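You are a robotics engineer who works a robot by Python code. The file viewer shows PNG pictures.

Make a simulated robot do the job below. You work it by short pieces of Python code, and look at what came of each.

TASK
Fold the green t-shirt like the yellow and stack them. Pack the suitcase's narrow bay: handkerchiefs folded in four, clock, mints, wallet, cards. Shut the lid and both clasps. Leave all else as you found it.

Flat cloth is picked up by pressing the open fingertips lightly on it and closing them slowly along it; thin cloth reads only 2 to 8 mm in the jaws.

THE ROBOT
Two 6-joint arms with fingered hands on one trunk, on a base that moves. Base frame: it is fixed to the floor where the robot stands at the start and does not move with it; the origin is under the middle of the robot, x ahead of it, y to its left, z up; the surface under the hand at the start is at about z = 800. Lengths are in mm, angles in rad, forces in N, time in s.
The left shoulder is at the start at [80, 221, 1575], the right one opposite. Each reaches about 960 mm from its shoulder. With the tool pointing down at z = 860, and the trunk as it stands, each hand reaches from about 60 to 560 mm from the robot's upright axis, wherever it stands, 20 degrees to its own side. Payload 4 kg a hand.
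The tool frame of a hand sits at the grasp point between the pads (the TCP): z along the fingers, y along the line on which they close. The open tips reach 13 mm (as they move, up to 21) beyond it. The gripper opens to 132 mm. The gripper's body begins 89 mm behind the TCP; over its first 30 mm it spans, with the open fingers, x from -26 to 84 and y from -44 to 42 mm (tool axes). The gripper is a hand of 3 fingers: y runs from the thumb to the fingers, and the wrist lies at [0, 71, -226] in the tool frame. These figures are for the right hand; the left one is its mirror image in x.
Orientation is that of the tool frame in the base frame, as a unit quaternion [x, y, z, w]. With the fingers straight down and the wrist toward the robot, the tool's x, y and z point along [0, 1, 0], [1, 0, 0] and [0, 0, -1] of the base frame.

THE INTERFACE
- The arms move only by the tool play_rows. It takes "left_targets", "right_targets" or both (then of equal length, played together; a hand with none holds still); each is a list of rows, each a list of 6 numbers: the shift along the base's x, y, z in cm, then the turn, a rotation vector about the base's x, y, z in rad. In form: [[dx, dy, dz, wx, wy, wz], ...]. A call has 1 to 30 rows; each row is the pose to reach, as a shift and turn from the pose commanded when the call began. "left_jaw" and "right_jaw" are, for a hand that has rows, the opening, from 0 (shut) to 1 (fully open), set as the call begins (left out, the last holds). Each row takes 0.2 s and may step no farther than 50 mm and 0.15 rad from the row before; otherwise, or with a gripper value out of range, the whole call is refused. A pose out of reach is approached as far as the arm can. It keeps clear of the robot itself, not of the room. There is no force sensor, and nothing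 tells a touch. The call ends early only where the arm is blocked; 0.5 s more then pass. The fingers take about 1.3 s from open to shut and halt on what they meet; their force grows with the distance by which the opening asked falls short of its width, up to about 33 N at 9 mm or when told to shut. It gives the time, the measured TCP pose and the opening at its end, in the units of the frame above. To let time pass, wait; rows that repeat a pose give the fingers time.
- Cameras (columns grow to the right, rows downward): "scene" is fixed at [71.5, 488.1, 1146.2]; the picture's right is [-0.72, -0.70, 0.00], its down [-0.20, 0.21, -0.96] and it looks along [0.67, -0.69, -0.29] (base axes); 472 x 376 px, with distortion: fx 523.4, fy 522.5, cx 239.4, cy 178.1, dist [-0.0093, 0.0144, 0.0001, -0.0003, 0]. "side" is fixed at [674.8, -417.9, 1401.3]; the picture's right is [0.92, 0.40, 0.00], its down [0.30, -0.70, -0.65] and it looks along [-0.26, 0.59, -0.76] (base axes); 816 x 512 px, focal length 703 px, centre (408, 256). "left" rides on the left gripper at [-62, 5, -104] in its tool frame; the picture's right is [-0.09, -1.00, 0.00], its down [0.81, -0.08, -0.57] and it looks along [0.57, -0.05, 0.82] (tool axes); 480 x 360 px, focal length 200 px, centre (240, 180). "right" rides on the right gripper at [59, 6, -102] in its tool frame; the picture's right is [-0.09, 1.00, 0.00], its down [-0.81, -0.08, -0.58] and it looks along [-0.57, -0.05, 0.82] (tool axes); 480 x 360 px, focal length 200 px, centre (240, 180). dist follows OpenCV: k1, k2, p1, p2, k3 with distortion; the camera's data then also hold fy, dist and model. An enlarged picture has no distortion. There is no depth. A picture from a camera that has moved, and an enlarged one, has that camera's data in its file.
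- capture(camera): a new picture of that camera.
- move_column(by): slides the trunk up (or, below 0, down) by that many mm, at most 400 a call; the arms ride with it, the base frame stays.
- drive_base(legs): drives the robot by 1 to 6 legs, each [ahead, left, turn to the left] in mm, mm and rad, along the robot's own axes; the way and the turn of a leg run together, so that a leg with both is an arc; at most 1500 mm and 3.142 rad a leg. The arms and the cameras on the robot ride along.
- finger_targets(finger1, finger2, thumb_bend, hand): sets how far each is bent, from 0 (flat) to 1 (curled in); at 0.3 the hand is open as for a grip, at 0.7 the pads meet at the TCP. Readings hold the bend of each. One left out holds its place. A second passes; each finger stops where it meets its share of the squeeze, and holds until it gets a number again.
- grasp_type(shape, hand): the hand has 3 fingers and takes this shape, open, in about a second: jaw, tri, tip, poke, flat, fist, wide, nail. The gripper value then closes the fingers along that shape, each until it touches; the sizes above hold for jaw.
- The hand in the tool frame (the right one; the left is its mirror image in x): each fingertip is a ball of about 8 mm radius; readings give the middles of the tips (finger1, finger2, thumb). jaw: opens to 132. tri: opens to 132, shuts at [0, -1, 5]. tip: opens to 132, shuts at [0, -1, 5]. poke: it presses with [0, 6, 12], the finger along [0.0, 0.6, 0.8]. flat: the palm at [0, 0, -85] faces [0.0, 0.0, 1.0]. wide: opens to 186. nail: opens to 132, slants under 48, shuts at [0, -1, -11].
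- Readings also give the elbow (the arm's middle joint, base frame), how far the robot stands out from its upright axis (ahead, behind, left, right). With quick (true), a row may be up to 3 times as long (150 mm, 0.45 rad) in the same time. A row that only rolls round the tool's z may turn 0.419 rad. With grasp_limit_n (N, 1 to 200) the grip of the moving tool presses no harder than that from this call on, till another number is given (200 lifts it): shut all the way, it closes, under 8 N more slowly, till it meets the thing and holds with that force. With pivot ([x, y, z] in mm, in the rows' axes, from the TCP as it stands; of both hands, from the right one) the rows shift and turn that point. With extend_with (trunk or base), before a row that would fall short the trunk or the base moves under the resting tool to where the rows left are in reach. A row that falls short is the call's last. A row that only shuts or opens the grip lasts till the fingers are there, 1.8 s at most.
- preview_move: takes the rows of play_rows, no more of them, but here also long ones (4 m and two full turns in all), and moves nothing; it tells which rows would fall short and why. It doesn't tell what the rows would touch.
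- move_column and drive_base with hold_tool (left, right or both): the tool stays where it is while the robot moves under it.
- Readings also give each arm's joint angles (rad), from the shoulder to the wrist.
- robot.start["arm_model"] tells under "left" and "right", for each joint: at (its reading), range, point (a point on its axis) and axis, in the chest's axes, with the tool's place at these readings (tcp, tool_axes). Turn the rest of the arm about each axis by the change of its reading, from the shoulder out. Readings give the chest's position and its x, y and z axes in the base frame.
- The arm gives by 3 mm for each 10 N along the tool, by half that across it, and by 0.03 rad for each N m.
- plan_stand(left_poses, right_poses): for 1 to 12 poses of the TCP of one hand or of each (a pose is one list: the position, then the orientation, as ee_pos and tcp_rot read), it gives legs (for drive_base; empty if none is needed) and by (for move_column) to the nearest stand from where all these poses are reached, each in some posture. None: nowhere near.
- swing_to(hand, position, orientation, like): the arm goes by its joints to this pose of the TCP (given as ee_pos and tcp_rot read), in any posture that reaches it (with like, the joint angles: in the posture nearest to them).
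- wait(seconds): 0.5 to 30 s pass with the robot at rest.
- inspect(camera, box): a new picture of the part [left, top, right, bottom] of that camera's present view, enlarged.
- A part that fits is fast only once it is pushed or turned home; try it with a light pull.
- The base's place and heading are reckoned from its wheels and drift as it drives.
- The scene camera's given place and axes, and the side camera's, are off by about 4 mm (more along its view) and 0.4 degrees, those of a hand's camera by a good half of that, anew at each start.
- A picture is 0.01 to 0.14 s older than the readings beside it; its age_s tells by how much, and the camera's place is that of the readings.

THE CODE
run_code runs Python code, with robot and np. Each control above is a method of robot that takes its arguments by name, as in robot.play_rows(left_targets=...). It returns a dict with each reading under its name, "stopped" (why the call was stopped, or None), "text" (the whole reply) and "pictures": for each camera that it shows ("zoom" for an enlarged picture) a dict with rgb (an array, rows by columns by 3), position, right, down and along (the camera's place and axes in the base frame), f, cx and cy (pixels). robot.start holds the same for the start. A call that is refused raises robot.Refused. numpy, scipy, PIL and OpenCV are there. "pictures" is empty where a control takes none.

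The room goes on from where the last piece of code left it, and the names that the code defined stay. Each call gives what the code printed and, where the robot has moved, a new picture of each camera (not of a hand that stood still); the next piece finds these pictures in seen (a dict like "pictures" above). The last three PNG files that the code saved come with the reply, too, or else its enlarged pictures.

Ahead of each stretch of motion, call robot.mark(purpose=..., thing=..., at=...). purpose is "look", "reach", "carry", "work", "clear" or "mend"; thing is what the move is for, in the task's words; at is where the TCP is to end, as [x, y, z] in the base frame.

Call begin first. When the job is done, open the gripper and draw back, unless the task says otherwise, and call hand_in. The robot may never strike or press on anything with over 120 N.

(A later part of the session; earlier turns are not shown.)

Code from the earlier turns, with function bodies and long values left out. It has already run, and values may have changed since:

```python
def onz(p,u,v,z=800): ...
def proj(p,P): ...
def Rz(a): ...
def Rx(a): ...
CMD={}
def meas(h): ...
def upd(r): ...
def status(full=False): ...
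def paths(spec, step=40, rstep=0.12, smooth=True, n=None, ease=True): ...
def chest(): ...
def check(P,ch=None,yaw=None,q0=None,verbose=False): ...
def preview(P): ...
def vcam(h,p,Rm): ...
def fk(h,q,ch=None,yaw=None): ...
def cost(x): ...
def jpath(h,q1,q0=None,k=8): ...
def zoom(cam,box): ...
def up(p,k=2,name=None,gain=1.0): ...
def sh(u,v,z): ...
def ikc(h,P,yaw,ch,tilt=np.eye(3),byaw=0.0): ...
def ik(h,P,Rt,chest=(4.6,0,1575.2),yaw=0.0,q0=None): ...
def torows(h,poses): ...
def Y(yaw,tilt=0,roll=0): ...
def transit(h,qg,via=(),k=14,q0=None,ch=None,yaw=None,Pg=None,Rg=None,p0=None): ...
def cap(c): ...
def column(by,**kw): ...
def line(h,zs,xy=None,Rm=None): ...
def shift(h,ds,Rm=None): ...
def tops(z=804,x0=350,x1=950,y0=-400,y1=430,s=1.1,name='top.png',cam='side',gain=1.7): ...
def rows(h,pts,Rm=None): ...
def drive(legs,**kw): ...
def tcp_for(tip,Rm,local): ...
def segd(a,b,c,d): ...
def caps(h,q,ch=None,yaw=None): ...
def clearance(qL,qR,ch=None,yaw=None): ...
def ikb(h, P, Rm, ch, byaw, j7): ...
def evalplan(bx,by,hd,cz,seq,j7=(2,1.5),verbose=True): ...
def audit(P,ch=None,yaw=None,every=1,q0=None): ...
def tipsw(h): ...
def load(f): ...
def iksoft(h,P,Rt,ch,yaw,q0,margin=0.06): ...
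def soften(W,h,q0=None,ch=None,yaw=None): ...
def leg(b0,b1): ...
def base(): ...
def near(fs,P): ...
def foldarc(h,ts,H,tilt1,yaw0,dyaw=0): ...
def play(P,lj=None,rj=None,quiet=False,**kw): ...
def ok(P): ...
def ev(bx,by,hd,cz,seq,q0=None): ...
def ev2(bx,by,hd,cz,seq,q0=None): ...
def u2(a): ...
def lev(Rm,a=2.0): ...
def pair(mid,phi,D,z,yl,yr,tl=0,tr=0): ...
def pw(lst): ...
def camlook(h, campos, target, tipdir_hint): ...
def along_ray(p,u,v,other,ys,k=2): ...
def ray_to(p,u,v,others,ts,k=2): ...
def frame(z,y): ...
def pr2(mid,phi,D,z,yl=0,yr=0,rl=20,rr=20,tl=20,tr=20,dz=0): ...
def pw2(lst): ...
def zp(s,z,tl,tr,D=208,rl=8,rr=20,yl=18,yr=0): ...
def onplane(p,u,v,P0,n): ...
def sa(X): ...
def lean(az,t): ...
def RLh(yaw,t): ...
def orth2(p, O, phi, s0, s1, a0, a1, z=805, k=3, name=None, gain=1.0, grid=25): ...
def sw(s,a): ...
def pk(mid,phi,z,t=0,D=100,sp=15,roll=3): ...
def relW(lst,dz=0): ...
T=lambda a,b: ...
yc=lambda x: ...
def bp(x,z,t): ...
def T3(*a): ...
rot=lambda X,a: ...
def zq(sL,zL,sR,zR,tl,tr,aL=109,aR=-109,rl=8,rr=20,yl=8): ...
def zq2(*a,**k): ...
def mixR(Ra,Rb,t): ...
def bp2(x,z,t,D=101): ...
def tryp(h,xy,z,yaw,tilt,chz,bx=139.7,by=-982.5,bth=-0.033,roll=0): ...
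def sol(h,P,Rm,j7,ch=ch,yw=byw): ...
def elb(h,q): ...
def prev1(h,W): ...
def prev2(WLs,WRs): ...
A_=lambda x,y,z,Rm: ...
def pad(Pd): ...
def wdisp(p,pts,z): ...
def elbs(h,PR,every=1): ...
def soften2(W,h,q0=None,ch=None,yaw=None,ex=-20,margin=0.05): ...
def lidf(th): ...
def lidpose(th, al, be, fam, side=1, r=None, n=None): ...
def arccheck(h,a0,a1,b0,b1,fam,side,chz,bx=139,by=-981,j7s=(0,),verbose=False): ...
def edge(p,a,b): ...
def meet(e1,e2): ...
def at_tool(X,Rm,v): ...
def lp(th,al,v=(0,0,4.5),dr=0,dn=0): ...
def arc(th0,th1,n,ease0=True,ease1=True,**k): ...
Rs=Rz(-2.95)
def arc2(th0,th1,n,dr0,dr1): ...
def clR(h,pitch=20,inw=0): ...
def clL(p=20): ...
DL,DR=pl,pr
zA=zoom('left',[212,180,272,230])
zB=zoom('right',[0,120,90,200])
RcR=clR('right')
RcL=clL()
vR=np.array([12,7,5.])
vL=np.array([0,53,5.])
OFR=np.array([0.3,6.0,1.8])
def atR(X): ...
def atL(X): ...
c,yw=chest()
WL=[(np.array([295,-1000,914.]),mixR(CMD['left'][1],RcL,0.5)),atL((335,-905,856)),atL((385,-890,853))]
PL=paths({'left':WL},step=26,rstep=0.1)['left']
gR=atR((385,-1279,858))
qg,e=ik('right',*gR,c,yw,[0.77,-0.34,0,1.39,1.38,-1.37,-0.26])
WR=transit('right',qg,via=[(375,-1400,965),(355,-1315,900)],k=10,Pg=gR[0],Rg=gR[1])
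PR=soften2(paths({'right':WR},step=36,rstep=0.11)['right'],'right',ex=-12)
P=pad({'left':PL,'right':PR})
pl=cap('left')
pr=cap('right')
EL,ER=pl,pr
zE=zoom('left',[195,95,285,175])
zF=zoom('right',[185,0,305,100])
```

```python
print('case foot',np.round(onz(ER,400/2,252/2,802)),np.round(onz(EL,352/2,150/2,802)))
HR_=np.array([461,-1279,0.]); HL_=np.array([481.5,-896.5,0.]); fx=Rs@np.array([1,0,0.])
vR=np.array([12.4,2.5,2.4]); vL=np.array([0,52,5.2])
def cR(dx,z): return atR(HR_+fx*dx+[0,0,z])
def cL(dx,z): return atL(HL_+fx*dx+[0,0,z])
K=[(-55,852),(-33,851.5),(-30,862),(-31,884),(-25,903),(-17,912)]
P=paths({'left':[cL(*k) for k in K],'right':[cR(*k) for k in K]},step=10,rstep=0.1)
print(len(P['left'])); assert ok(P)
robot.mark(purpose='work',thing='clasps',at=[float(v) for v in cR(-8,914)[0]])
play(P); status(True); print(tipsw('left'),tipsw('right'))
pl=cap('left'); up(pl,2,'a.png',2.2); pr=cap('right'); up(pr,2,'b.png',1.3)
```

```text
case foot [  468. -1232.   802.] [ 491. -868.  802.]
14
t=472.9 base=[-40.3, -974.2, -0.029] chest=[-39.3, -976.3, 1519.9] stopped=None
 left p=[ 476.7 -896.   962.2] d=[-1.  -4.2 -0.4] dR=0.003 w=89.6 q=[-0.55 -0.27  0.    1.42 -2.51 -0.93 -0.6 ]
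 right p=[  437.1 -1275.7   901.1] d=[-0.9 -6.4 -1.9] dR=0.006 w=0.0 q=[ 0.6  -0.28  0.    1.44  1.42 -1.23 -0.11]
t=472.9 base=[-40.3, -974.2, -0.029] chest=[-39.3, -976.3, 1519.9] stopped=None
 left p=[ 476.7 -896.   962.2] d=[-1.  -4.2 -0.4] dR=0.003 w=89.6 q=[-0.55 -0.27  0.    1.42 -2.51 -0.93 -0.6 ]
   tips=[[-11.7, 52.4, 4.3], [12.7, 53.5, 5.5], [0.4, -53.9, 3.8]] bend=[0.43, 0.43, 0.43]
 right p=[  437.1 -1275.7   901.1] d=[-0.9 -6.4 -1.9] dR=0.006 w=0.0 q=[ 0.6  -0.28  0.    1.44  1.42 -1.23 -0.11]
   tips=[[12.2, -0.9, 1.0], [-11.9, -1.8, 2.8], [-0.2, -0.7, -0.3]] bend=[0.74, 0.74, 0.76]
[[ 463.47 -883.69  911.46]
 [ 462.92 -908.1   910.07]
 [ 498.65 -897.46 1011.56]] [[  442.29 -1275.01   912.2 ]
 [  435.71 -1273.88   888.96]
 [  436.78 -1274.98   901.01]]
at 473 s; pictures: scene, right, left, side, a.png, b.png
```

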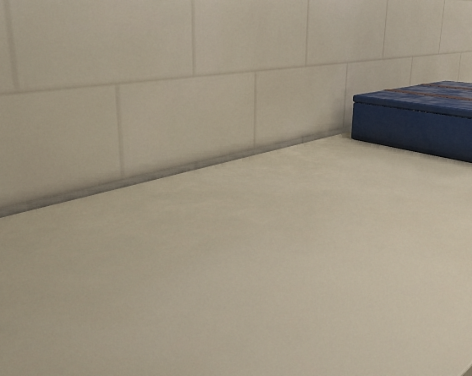

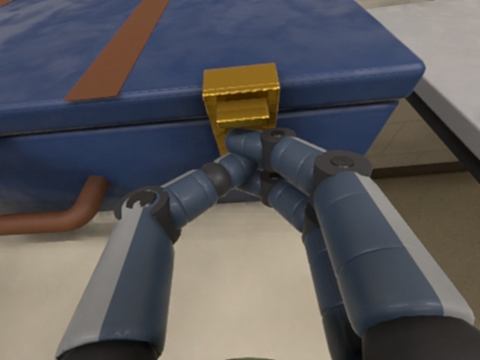

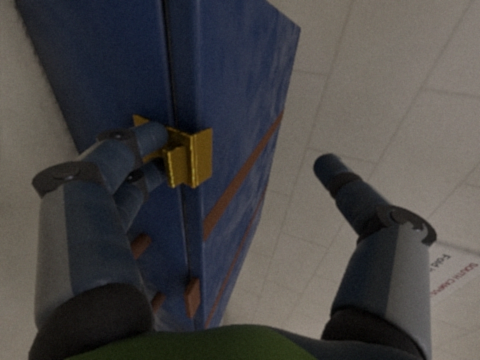

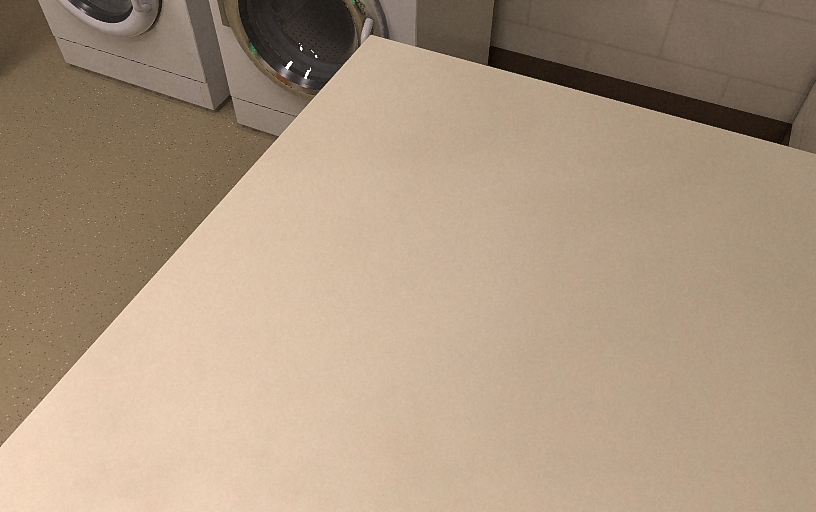

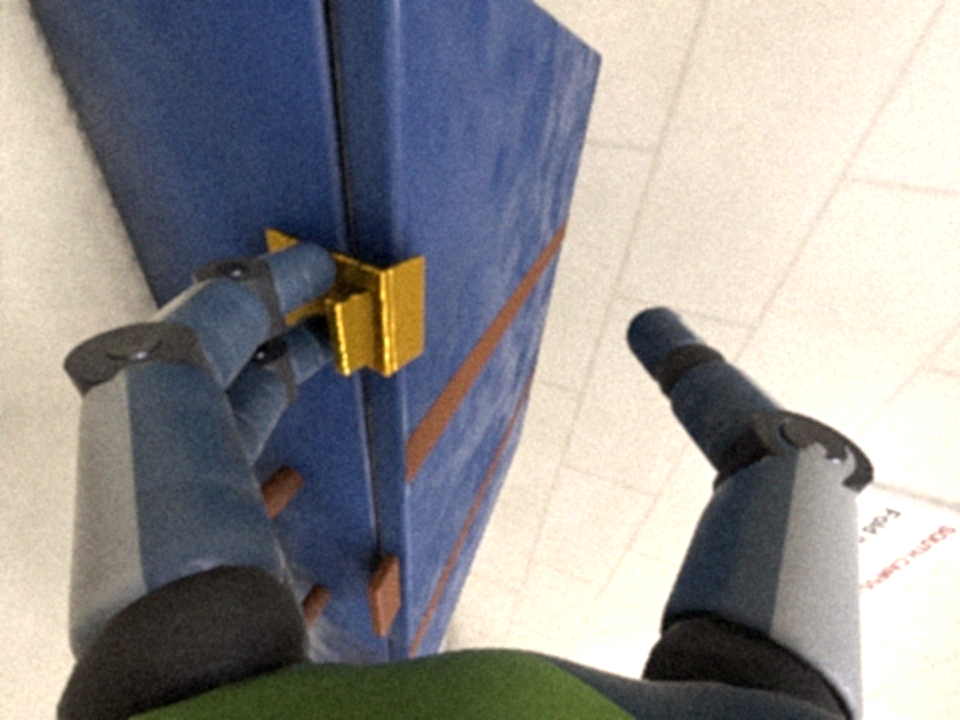

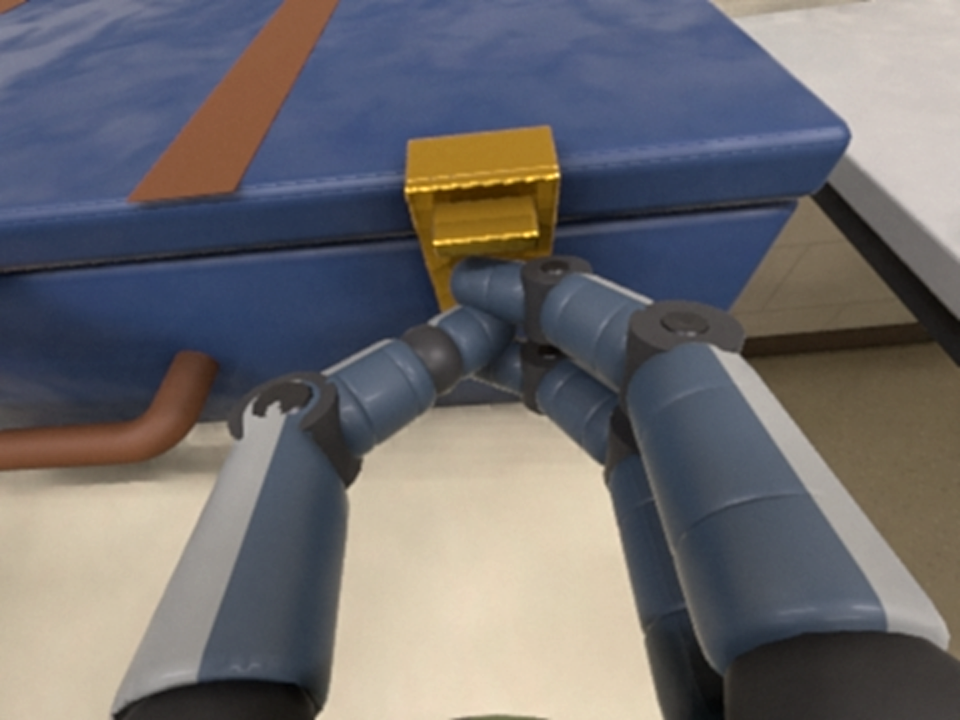

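```python
def clasp_angle(p,obs,Hc,zc=887.5):
    # obs: pixel (2x) of lip's outer top corners (left,right) and lip's free top corners (left,right)
    ey=Rs@np.array([0,1,0.]); best=None
    for ph in np.arange(50,100,0.5):
        t=np.radians(ph); e_r=-fx*np.cos(t)+np.array([0,0,np.sin(t)]); e_i=fx*np.sin(t)+np.array([0,0,np.cos(t)])
        H=Hc+[0,0,zc]; pts=[H+50.3*e_r+n*e_i+s*17.7*ey for n in (-1.5,16.5) for s in (1,-1)]
        uv,_=proj(p,np.array(pts)); e=np.sqrt(((uv*2-np.array(obs))**2).mean())
        if best is None or e<best[1]: best=(ph,round(e,1),np.round(uv*2).tolist())
    return best
print('open check',[np.round(x,1) for x in (np.hypot(461-411.7,895.6-887.5),)])
print('R',clasp_angle(pr,[(407,187),(559,170),(408,140),(551,126)],HR_))
print('L',clasp_angle(pl,[(385,270),(391,375),(425,256),(424,352)],HL_))
```

```text
open check [np.float64(50.0)]
R (np.float64(75.5), np.float64(6.2), [[403.0, 191.0], [564.0, 176.0], [404.0, 131.0], [554.0, 116.0]])
L (np.float64(76.5), np.float64(3.5), [[383.0, 267.0], [387.0, 370.0], [425.0, 251.0], [423.0, 347.0]])
at 473 s; pictures: none, as the robot has not moved
```

```python
K=[(-14,913.5),(-11.5,914.5),(-9.5,915),(-8,915)]
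P={'left':[cL(*k) for k in K],'right':[cR(*k) for k in K]}
assert ok(P); play(P); status(True); print(tipsw('left'),tipsw('right'))
pl=cap('left'); up(pl,2,'a.png',2.2); pr=cap('right'); up(pr,2,'b.png',1.3)
```

```text
t=474.5 base=[-40.5, -974.2, -0.029] chest=[-42.2, -976.8, 1519.9] stopped=None
 left p=[ 482.1 -896.6  966.6] d=[-4.6 -4.3  1. ] dR=0.008 w=91.3 q=[-0.53 -0.26  0.    1.43 -2.51 -0.9  -0.61]
 right p=[  441.2 -1275.8   904.2] d=[-5.8 -6.  -1.8] dR=0.004 w=0.0 q=[ 0.58 -0.27  0.    1.45  1.42 -1.22 -0.1 ]
t=474.5 base=[-40.5, -974.2, -0.029] chest=[-42.2, -976.8, 1519.9] stopped=None
 left p=[ 482.1 -896.6  966.6] d=[-4.6 -4.3  1. ] dR=0.008 w=91.3 q=[-0.53 -0.26  0.    1.43 -2.51 -0.9  -0.61]
   tips=[[-11.3, 54.0, 5.2], [11.9, 55.2, 4.8], [0.4, -53.9, 3.8]] bend=[0.42, 0.42, 0.43]
 right p=[  441.2 -1275.8   904.2] d=[-5.8 -6.  -1.8] dR=0.004 w=0.0 q=[ 0.58 -0.27  0.    1.45  1.42 -1.22 -0.1 ]
   tips=[[11.7, -2.3, 0.6], [-11.9, -1.8, 2.8], [-0.2, -0.7, -0.3]] bend=[0.75, 0.74, 0.77]
[[ 468.76 -884.76  914.13]
 [ 466.76 -907.89  913.23]
 [ 504.4  -898.   1015.8 ]] [[  445.88 -1273.69   914.98]
 [  439.84 -1273.97   892.06]
 [  440.88 -1275.08   904.11]]
at 475 s; pictures: scene, right, left, side, a.png, b.png
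```

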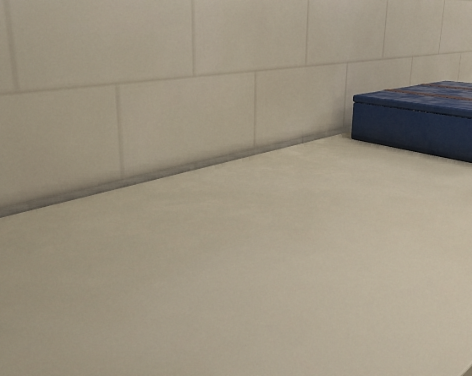

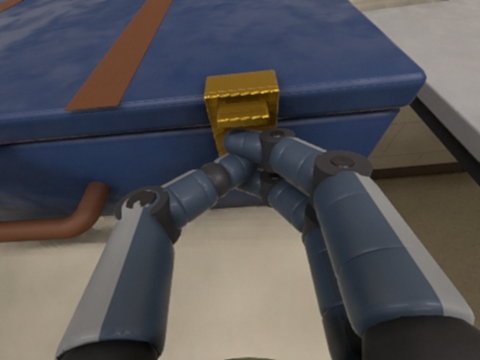

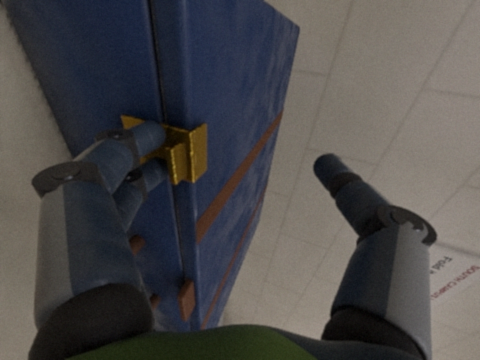

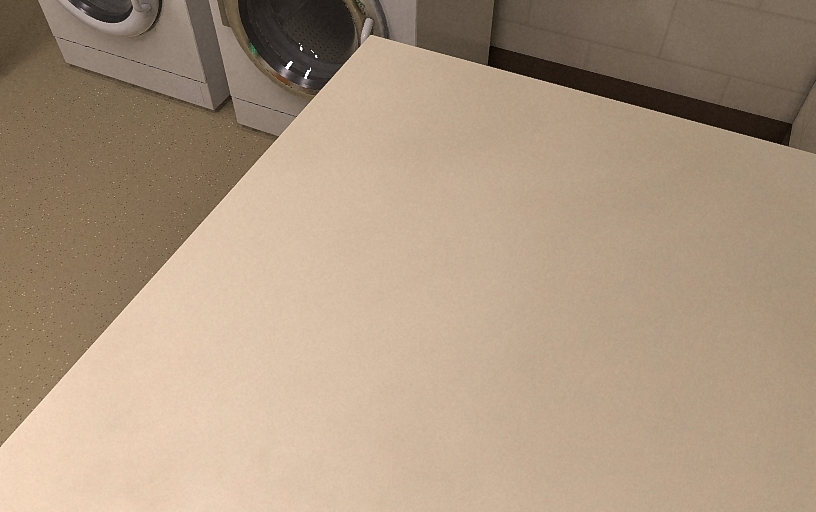

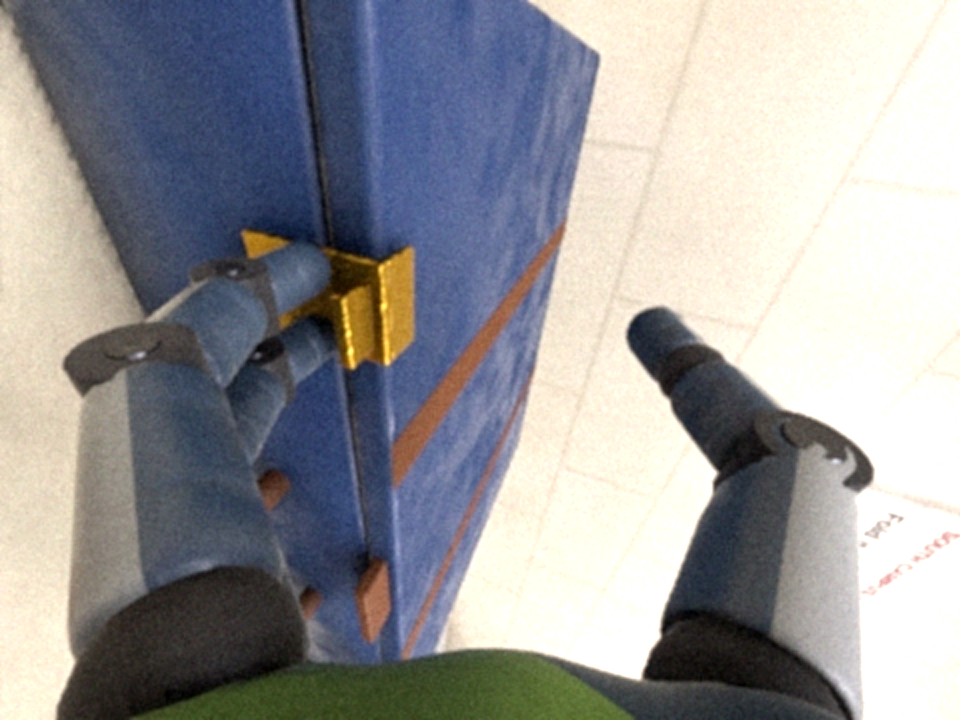

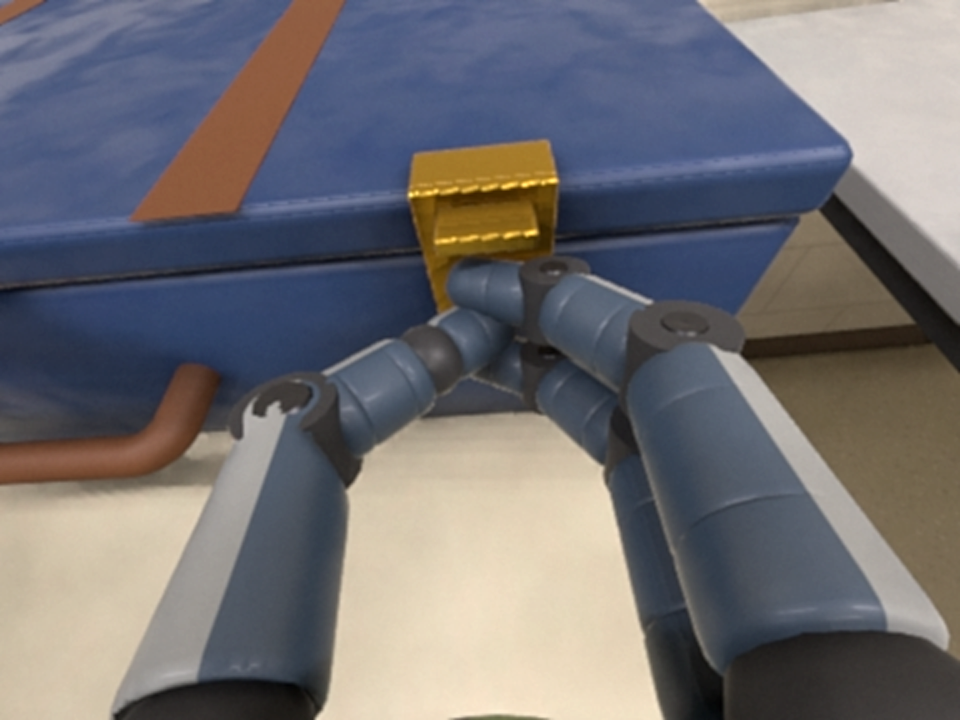

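```python
zG=zoom('left',[110,100,230,195]); up(zG,2,'a.png',2.4); zH=zoom('right',[180,55,305,165]); up(zH,2,'b.png',1.3)
print('R',clasp_angle(pr,[(409,190),(558,176),(413,153),(549,140)],HR_))
print('L',clasp_angle(pl,[(381,263),(388,366),(414,246),(414,338)],HL_))
```

```text
R (np.float64(82.0), np.float64(6.6), [[406.0, 194.0], [563.0, 179.0], [409.0, 143.0], [553.0, 128.0]])
L (np.float64(86.0), np.float64(2.1), [[380.0, 260.0], [385.0, 363.0], [415.0, 243.0], [414.0, 338.0]])
at 475 s; pictures: a.png, b.png
```

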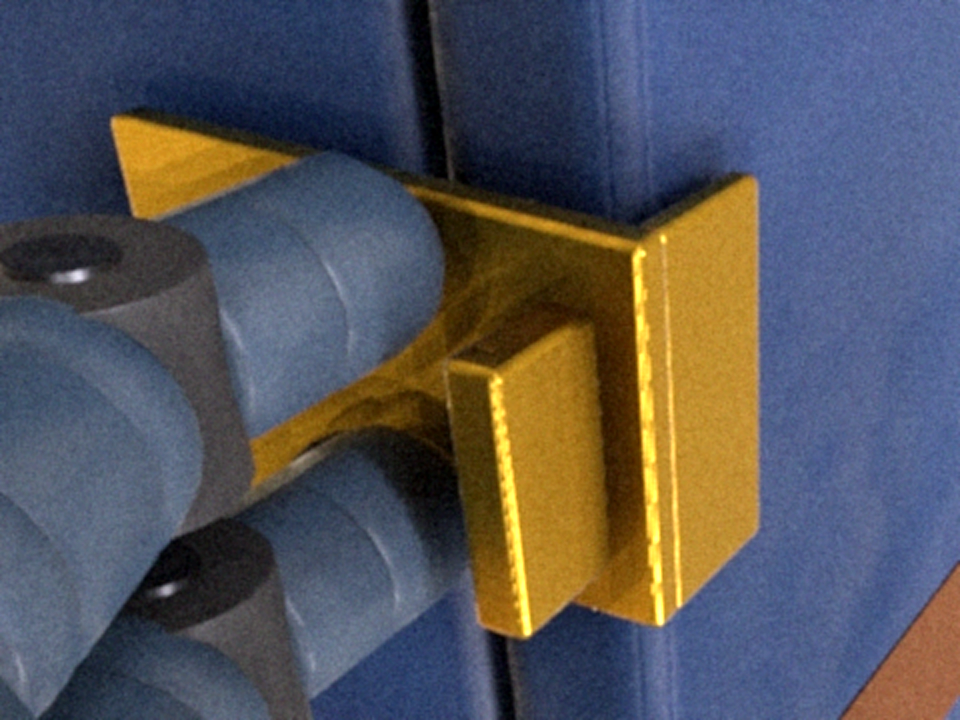

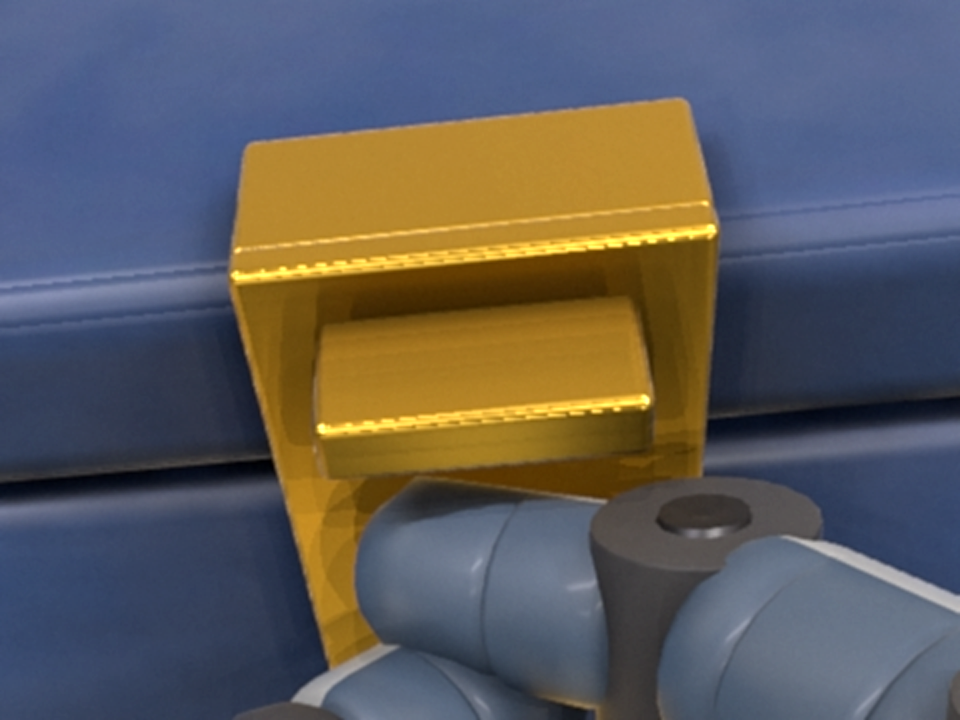

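```python
eyS=Rs@np.array([0,1,0.])
def edir(p,a,b):
    n,_=edge(p,a,b); d=np.cross(n,eyS); d/=np.linalg.norm(d); return d
def ang(d):
    a=np.degrees(np.arctan2(d[2],-(d@fx))); return round(a%180,1)
def vdir(p,e1,e2):
    d=np.cross(edge(p,*e1)[0],edge(p,*e2)[0]); return d/np.linalg.norm(d)
print('L plate',ang(edir(zG,(112,124),(636,248))),'L lip',ang(edir(zG,(645,248),(755,182)))-90,ang(edir(zG,(664,622),(759,528)))-90)
print('R plate',ang(vdir(zH,((231,285),(330,668)),((718,240),(703,475)))),'R lip',ang(vdir(zH,((231,275),(246,146)),((718,230),(686,100)))))
print('R width at lip',[np.round(onz(zH,u/2,v/2,937.5),1).tolist() for u,v in [(231,277),(718,232),(246,144),(686,99)]])
print('lid top edge near R',[np.round(onz(zH,u/2,v/2,932),1).tolist() for u,v in [(5,290),(225,268),(730,215),(950,195)]])
print('lid top edge near L',[np.round(onz(zG,u/2,v/2,932),1).tolist() for u,v in [(640,5),(650,200)]],[np.round(onz(zG,u/2,v/2,937.5),1).tolist() for u,v in [(640,247),(662,622),(756,180),(759,528)]])
```

```text
L plate 91.5 L lip 89.6 -89.9
R plate 91.9 R lip 179.6
R width at lip [[452.4, -1261.7, 937.5], [450.5, -1294.8, 937.5], [469.7, -1262.4, 937.5], [468.0, -1295.8, 937.5]]
lid top edge near R [[463.4, -1242.5, 932.0], [462.6, -1259.7, 932.0], [461.2, -1298.1, 932.0], [460.2, -1314.4, 932.0]]
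lid top edge near L [[489.3, -866.4, 932.0], [488.7, -881.7, 932.0]] [[478.4, -880.4, 937.5], [477.3, -915.8, 937.5], [496.6, -881.6, 937.5], [495.3, -916.9, 937.5]]
at 475 s; pictures: none, as the robot has not moved
```

```python
K=[(-20,914),(-45,915),(-70,925)]
P=paths({'left':[cL(*k) for k in K],'right':[cR(*k) for k in K]},step=18,rstep=0.1)
assert ok(P)
robot.mark(purpose='clear',thing='clasps',at=[float(v) for v in cR(-70,925)[0]])
play(P)
pl=cap('left'); up(pl,2,'a.png',2.2); pr=cap('right'); up(pr,2,'b.png',1.3)
```

```text
t=476.2 base=[-40.3, -974.2, -0.029] chest=[-39.5, -976.2, 1519.9] stopped=None
 left p=[ 423.7 -893.5  976. ] d=[-1.1 -4.4  0.4] dR=0.005 w=90.3 q=[-0.69 -0.4   0.    1.55 -2.38 -1.01 -0.73]
 right p=[  384.8 -1272.6   914.6] d=[-0.2 -6.  -1.4] dR=0.006 w=0.0 q=[ 0.74 -0.4   0.    1.57  1.36 -1.36 -0.13]
at 476 s; pictures: scene, right, left, side, a.png, b.png
```

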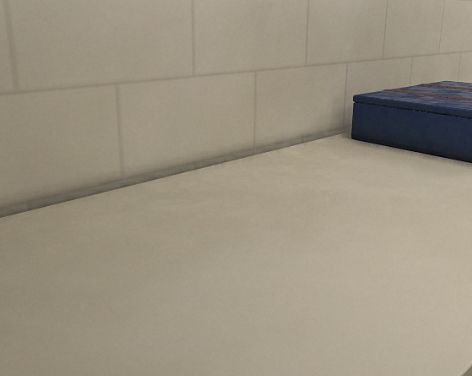

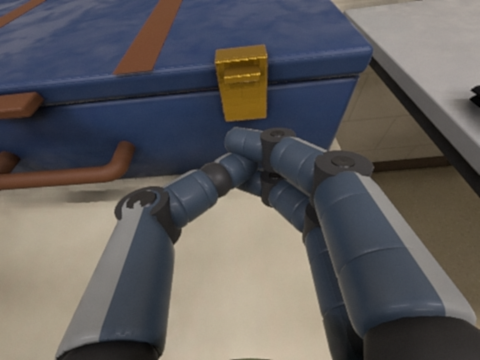

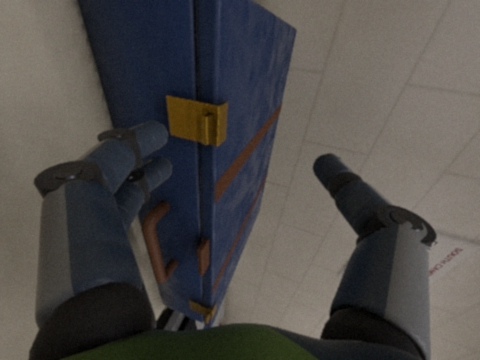

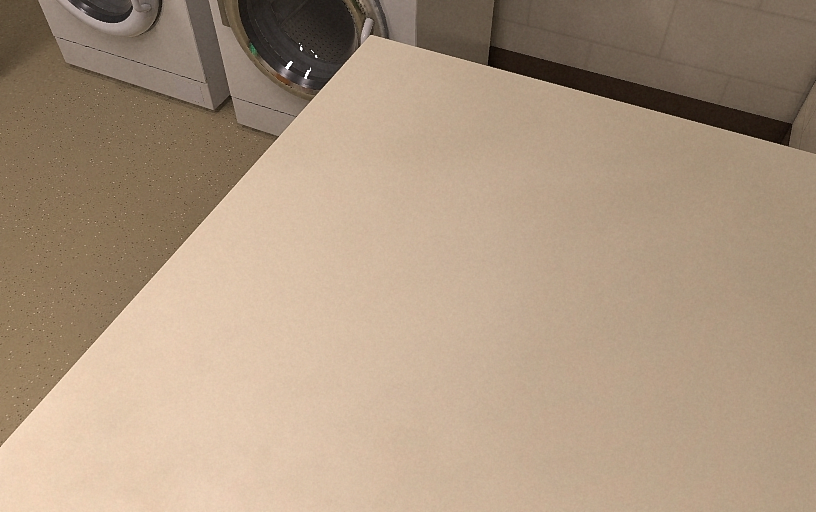

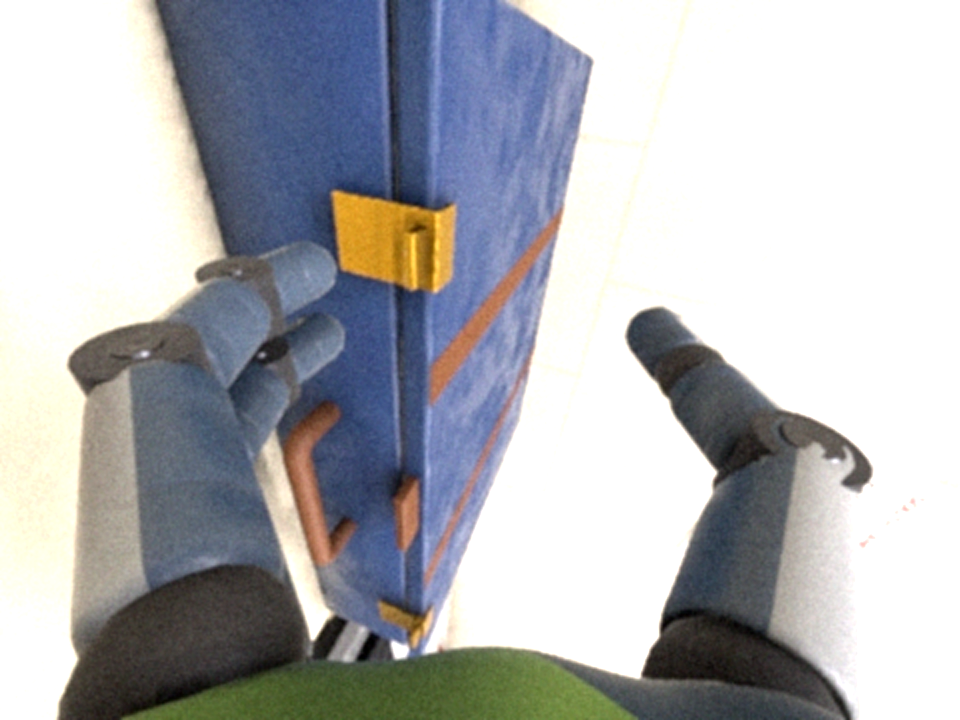

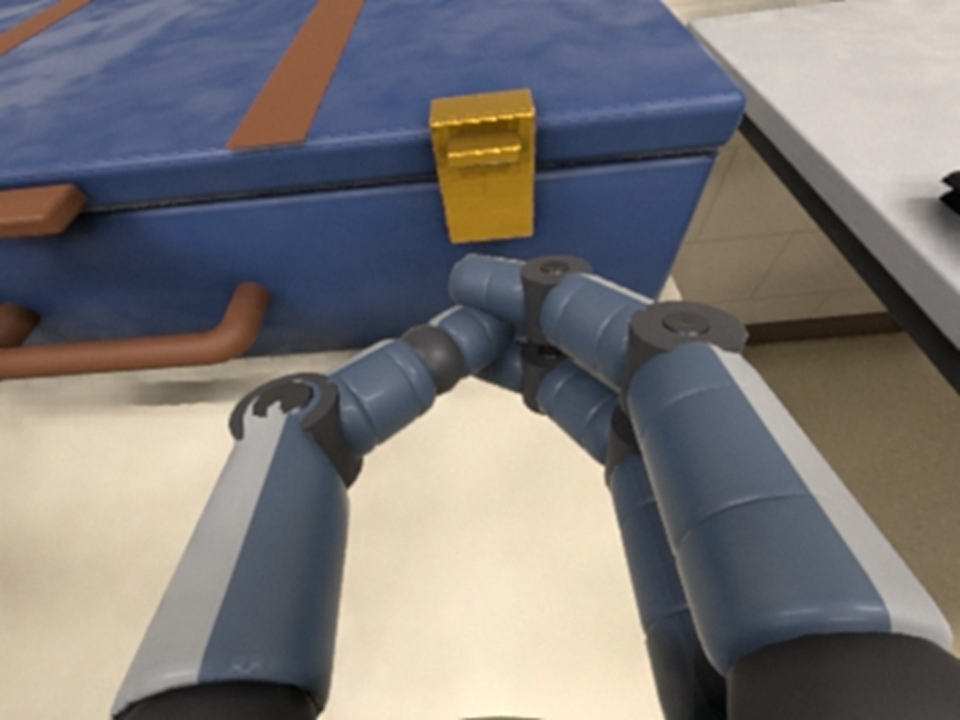

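```python
zI=zoom('left',[155,85,240,155]); up(zI,2,'a.png',1.7); zJ=zoom('right',[195,35,290,130]); up(zJ,2,'b.png',1.3); zK=zoom('left',[175,285,235,332]); up(zK,2,'c.png',1.8)
```

```text
at 476 s; pictures: a.png, b.png, c.png
```

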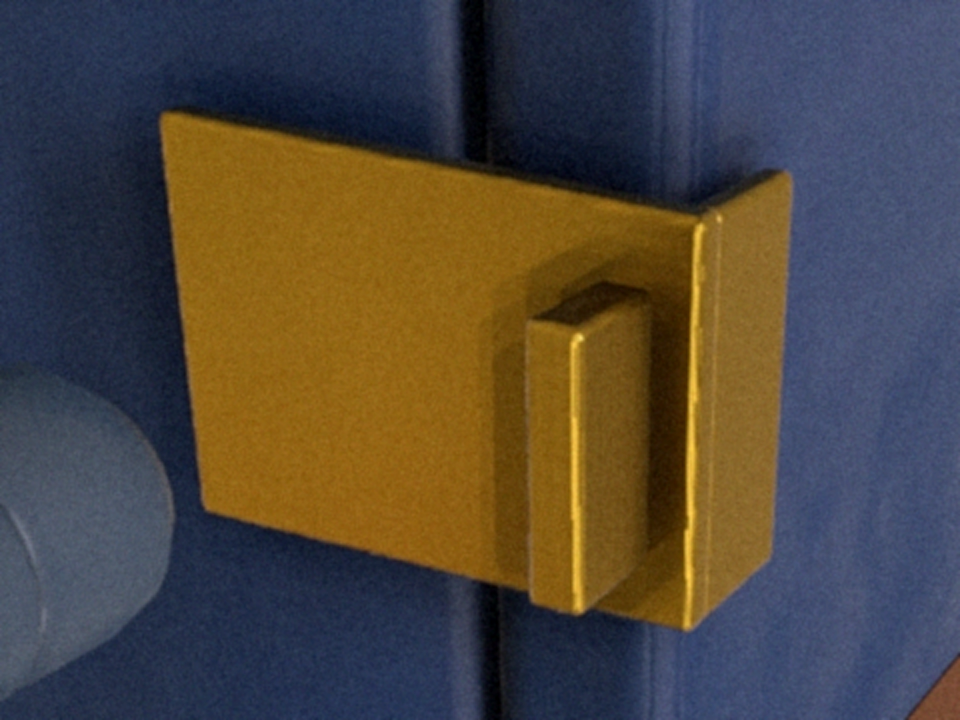

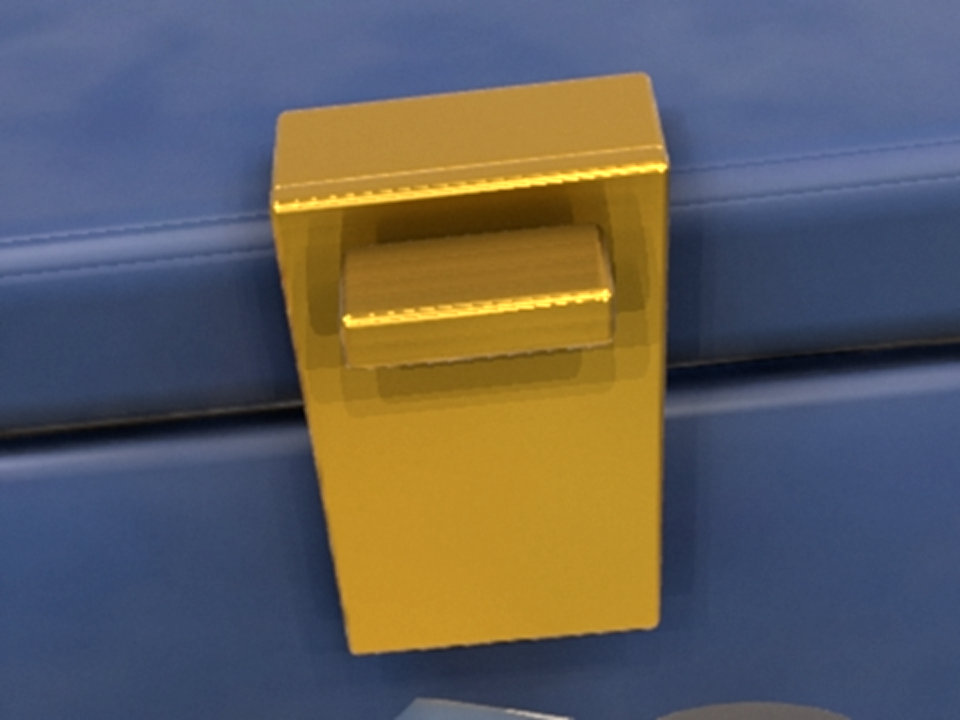

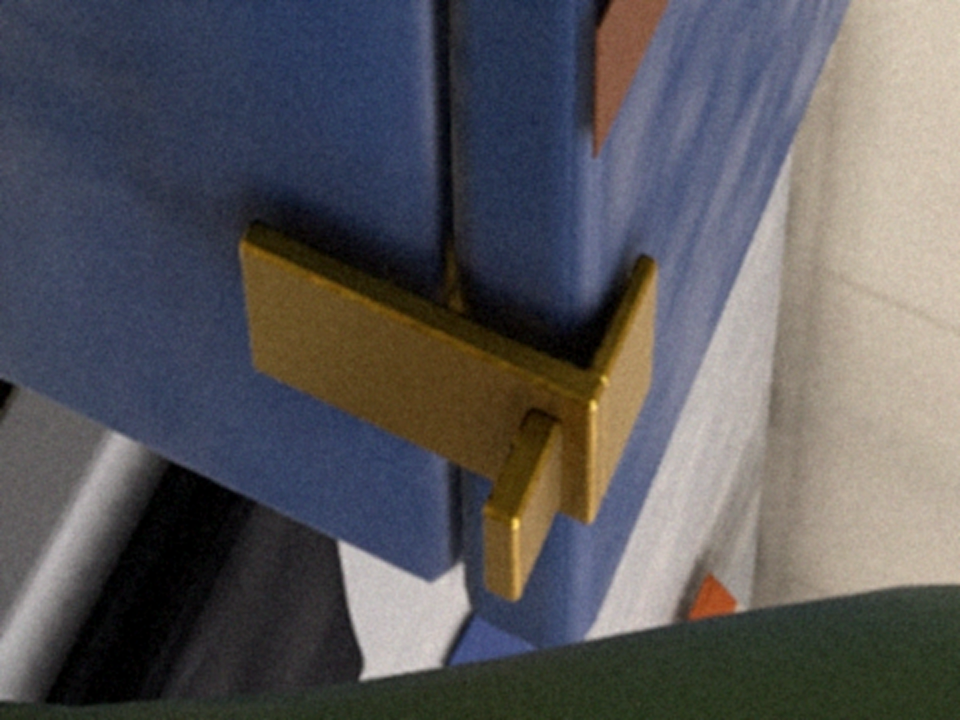

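```python
print('L',ang(edir(zI,(163,117),(700,222))),'R',ang(edir(zK,(243,243),(590,403))),ang(vdir(zJ,((272,212),(351,652)),((668,172),(659,627)))))
pL,RL_=CMD['left']; pR,RR_=CMD['right']
PL=paths({'left':[(pL+[-45,12,25],RL_),(pL+[-70,25,65],RL_)]},step=22)['left']
PR=soften2(paths({'right':[(pR+[-15,0,35],RR_),(pR+[-20,0,85],RR_)]},step=20)['right'],'right',ex=-15)
P=pad({'left':PL,'right':PR}); good=ok(P); elbs('right',PR)
if good:
    robot.mark(purpose='clear',thing='suitcase',at=[float(v) for v in PR[-1][0]])
    play(P,lj=1,rj=1); status(True)
    pl=cap('left'); up(pl,2,'a.png',1.8); pr=cap('right'); up(pr,2,'b.png',1.2)
```

```text
L 91.6 R 90.0 91.3
max lean 5 deg
right hand would fall short: row 1, 2, 3, 4, 5, 6 (row 1: the arm would meet the robot's body; short by 5.0 mm and 0.0 rad; the last pose is in reach with the trunk moved by 50.0 mm; with extend_with the robot looks for a place from which the rows are in reach)

1 [  380. -1267.   925.] [ 0.73 -0.42  0.    1.62  1.37 -1.35 -0.1 ] [ -13. -141. -357.] 0
2 [  373. -1267.   941.] [ 0.77 -0.45  0.    1.68  1.35 -1.42 -0.08] [ -15. -132. -355.] 0
3 [  369. -1267.   958.] [ 0.8  -0.46  0.    1.73  1.34 -1.48 -0.05] [ -15. -126. -353.] 0
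4 [  367. -1267.   975.] [ 0.82 -0.47  0.    1.79  1.33 -1.53 -0.01] [ -15. -122. -352.] 0
5 [  365. -1267.   992.] [ 0.84 -0.47  0.    1.84  1.33 -1.58  0.03] [ -15. -119. -351.] 0
6 [  365. -1267.  1001.] [ 0.84 -0.47  0.    1.87  1.33 -1.59  0.06] [ -15. -118. -351.] 0
at 476 s; pictures: scene, side
```

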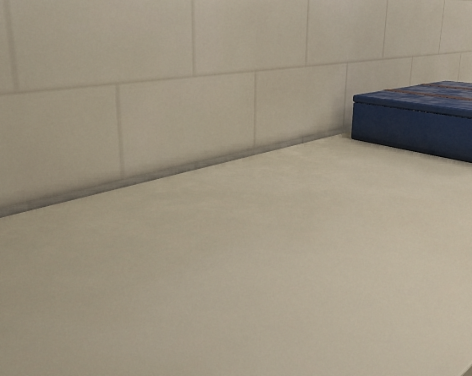

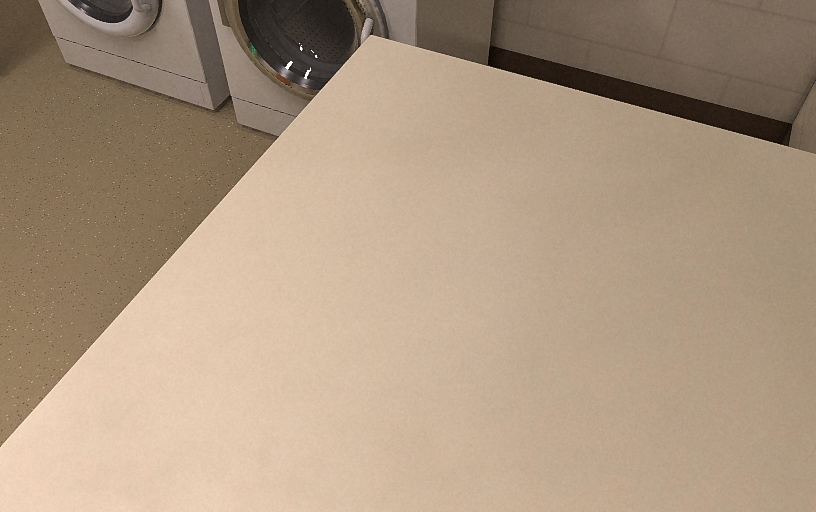

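```python
best=None
for W in ([(pR+[-2,45,8],Rz(-5)@RR_),(pR+[-12,95,35],Rz(-12)@RR_),(pR+[-35,125,80],Rz(-18)@RR_)],
          [(pR+[0,60,5],Rz(-8)@RR_),(pR+[-5,115,30],Rz(-16)@RR_),(pR+[-25,140,80],Rz(-20)@RR_)]):
    PR=paths({'right':W},step=26)['right']; P=pad({'left':PL,'right':PR}); good=ok(P); elbs('right',PR,2); audit(P,every=9)
    if good: best=P; break
if best is not None:
    robot.mark(purpose='clear',thing='suitcase',at=[float(v) for v in best['right'][-1][0]])
    play(best,lj=1,rj=1); status(True)
    pl=cap('left'); up(pl,2,'a.png',1.8); pr=cap('right'); up(pr,2,'b.png',1.2)
```

```text
right hand would fall short: row 1, 2, 3, 4, 5, 6, 7, 8 (row 1: the arm would meet the robot's body; short by 9.0 mm and 0.017 rad; another posture of the arm reaches the last pose; with extend_with the robot looks for a place from which the rows are in reach)

1 [  385. -1253.   917.] [ 0.64 -0.44  0.    1.6   1.41 -1.24 -0.12] [ -24. -147. -356.] 0
3 [  382. -1208.   928.] [ 0.29 -0.54  0.    1.69  1.58 -0.84 -0.1 ] [ -77. -175. -341.] 0
5 [  373. -1170.   952.] [-0.16 -0.61  0.    1.8   1.86 -0.33 -0.17] [-105. -251. -329.] 0
7 [  355. -1145.   986.] [-0.45 -0.67  0.    1.94  2.86 -0.02 -1.05] [-106. -308. -318.] 9
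0  l [ 414. -887.  979.] z[ 0.9 -0.  -0.3] e0 dq0.03 low920 | r [  385. -1253.   917.] z[ 0.9 -0.1 -0.3] e0 dq0.12 low908 | (242, 'wrist-fore')
7  l [ 355. -864. 1041.] z[ 0.9 -0.  -0.3] e0 dq0.00 low979 | r [  350. -1142.   996.] z[ 0.9 -0.3 -0.3] e0 dq1.34 low986 | (140, 'wrist-wrist')
right hand would fall short: row 1, 2, 3, 4, 5, 6, 7, 8, 9 (row 1: the arm would meet the robot's body; short by 9.0 mm and 0.017 rad; another posture of the arm reaches the last pose; with extend_with the robot looks for a place from which the rows are in reach)

1 [  385. -1253.   916.] [ 0.63 -0.44  0.    1.6   1.42 -1.23 -0.12] [ -24. -147. -356.] 0
3 [  385. -1208.   921.] [ 0.26 -0.53  0.    1.66  1.62 -0.79 -0.12] [ -74. -181. -343.] 0
5 [  382. -1166.   935.] [-0.22 -0.56  0.    1.72  2.06 -0.28 -0.34] [ -88. -258. -337.] 0
7 [  373. -1137.   967.] [-0.44 -0.6   0.    1.86  2.86 -0.03 -1.04] [ -86. -298. -331.] 13
9 [  360. -1127.   996.] [-0.73 -0.61  0.    1.94  1.69  0.36  0.2 ] [ -60. -344. -329.] 0
0  l [ 414. -887.  979.] z[ 0.9 -0.  -0.3] e0 dq0.03 low920 | r [  385. -1253.   916.] z[ 0.9 -0.1 -0.3] e0 dq0.13 low907 | (242, 'wrist-fore')
8  l [ 355. -864. 1041.] z[ 0.9 -0.  -0.3] e0 dq0.00 low979 | r [  360. -1127.   996.] z[ 0.9 -0.4 -0.3] e0 dq0.07 low986 | (121, 'wrist-wrist')
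at 476 s; pictures: scene, side
```

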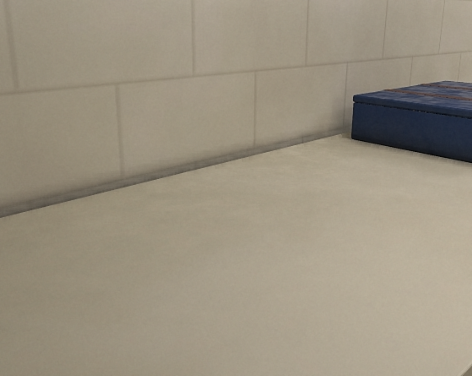

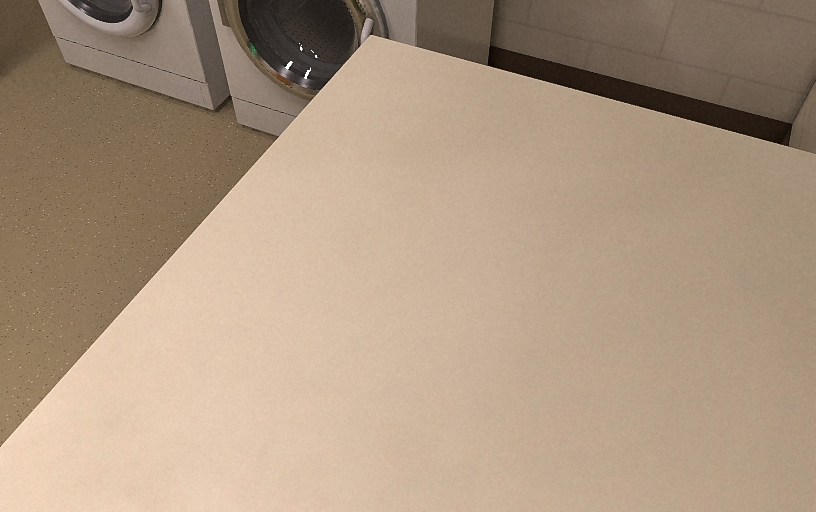

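```python
W=[(pR+[-4,-35,22],Rz(4)@RR_),(pR+[-18,-85,75],Rz(10)@RR_)]
PR=soften2(paths({'right':W},step=22)['right'],'right',ex=6); P=pad({'left':PL,'right':PR}); good=ok(P); elbs('right',PR,1)
if good:
    robot.mark(purpose='clear',thing='suitcase',at=[float(v) for v in PR[-1][0]])
    play(P,lj=1,rj=1); status(True)
    pl=cap('left'); up(pl,2,'a.png',1.8); pr=cap('right'); up(pr,2,'b.png',1.2)
```

```text
max lean 2 deg
1 [  384. -1277.   921.] [ 0.78 -0.37  0.    1.56  1.35 -1.45 -0.13] [   6. -151. -363.] 0
2 [  382. -1293.   931.] [ 0.84 -0.36  0.    1.6   1.31 -1.51 -0.1 ] [  12. -150. -364.] 0
3 [  380. -1308.   943.] [ 0.9  -0.33  0.    1.61  1.28 -1.6  -0.08] [  23. -154. -367.] 0
4 [  377. -1322.   955.] [ 0.95 -0.3   0.    1.63  1.26 -1.69 -0.05] [  32. -159. -369.] 0
5 [  373. -1334.   969.] [ 0.99 -0.28  0.    1.65  1.25 -1.77 -0.03] [  40. -166. -371.] 0
6 [  369. -1346.   983.] [ 1.03 -0.25  0.    1.68  1.25 -1.84 -0.  ] [  47. -172. -372.] 0
7 [  367. -1352.   991.] [ 1.05 -0.24  0.    1.69  1.25 -1.88  0.01] [  50. -176. -373.] 0
t=478.2 base=[-40.3, -974.2, -0.029] chest=[-39.4, -976.2, 1519.9] stopped=None
 left p=[ 354.2 -868.4 1041.1] d=[-0.6 -4.3  0.5] dR=0.005 w=131.9 q=[-0.91 -0.63  0.    1.88 -2.18 -1.1  -0.97]
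 right p=[  366.  -1357.5   989.8] d=[-1.  -5.9 -1.2] dR=0.005 w=131.6 q=[ 1.07 -0.23  0.    1.69  1.24 -1.9   0.  ]
t=478.2 base=[-40.3, -974.2, -0.029] chest=[-39.4, -976.2, 1519.9] stopped=None
 left p=[ 354.2 -868.4 1041.1] d=[-0.6 -4.3  0.5] dR=0.005 w=131.9 q=[-0.91 -0.63  0.    1.88 -2.18 -1.1  -0.97]
   tips=[[-11.6, 75.5, 4.7], [12.3, 74.5, 5.3], [-0.7, -74.8, 3.7]] bend=[0.29, 0.29, 0.28]
 right p=[  366.  -1357.5   989.8] d=[-1.  -5.9 -1.2] dR=0.005 w=131.6 q=[ 1.07 -0.23  0.    1.69  1.24 -1.9   0.  ]
   tips=[[11.5, 73.5, 4.9], [-12.4, 73.6, 5.4], [0.4, -75.3, 3.4]] bend=[0.3, 0.3, 0.3]
at 478 s; pictures: scene, right, left, side, a.png, b.png
```

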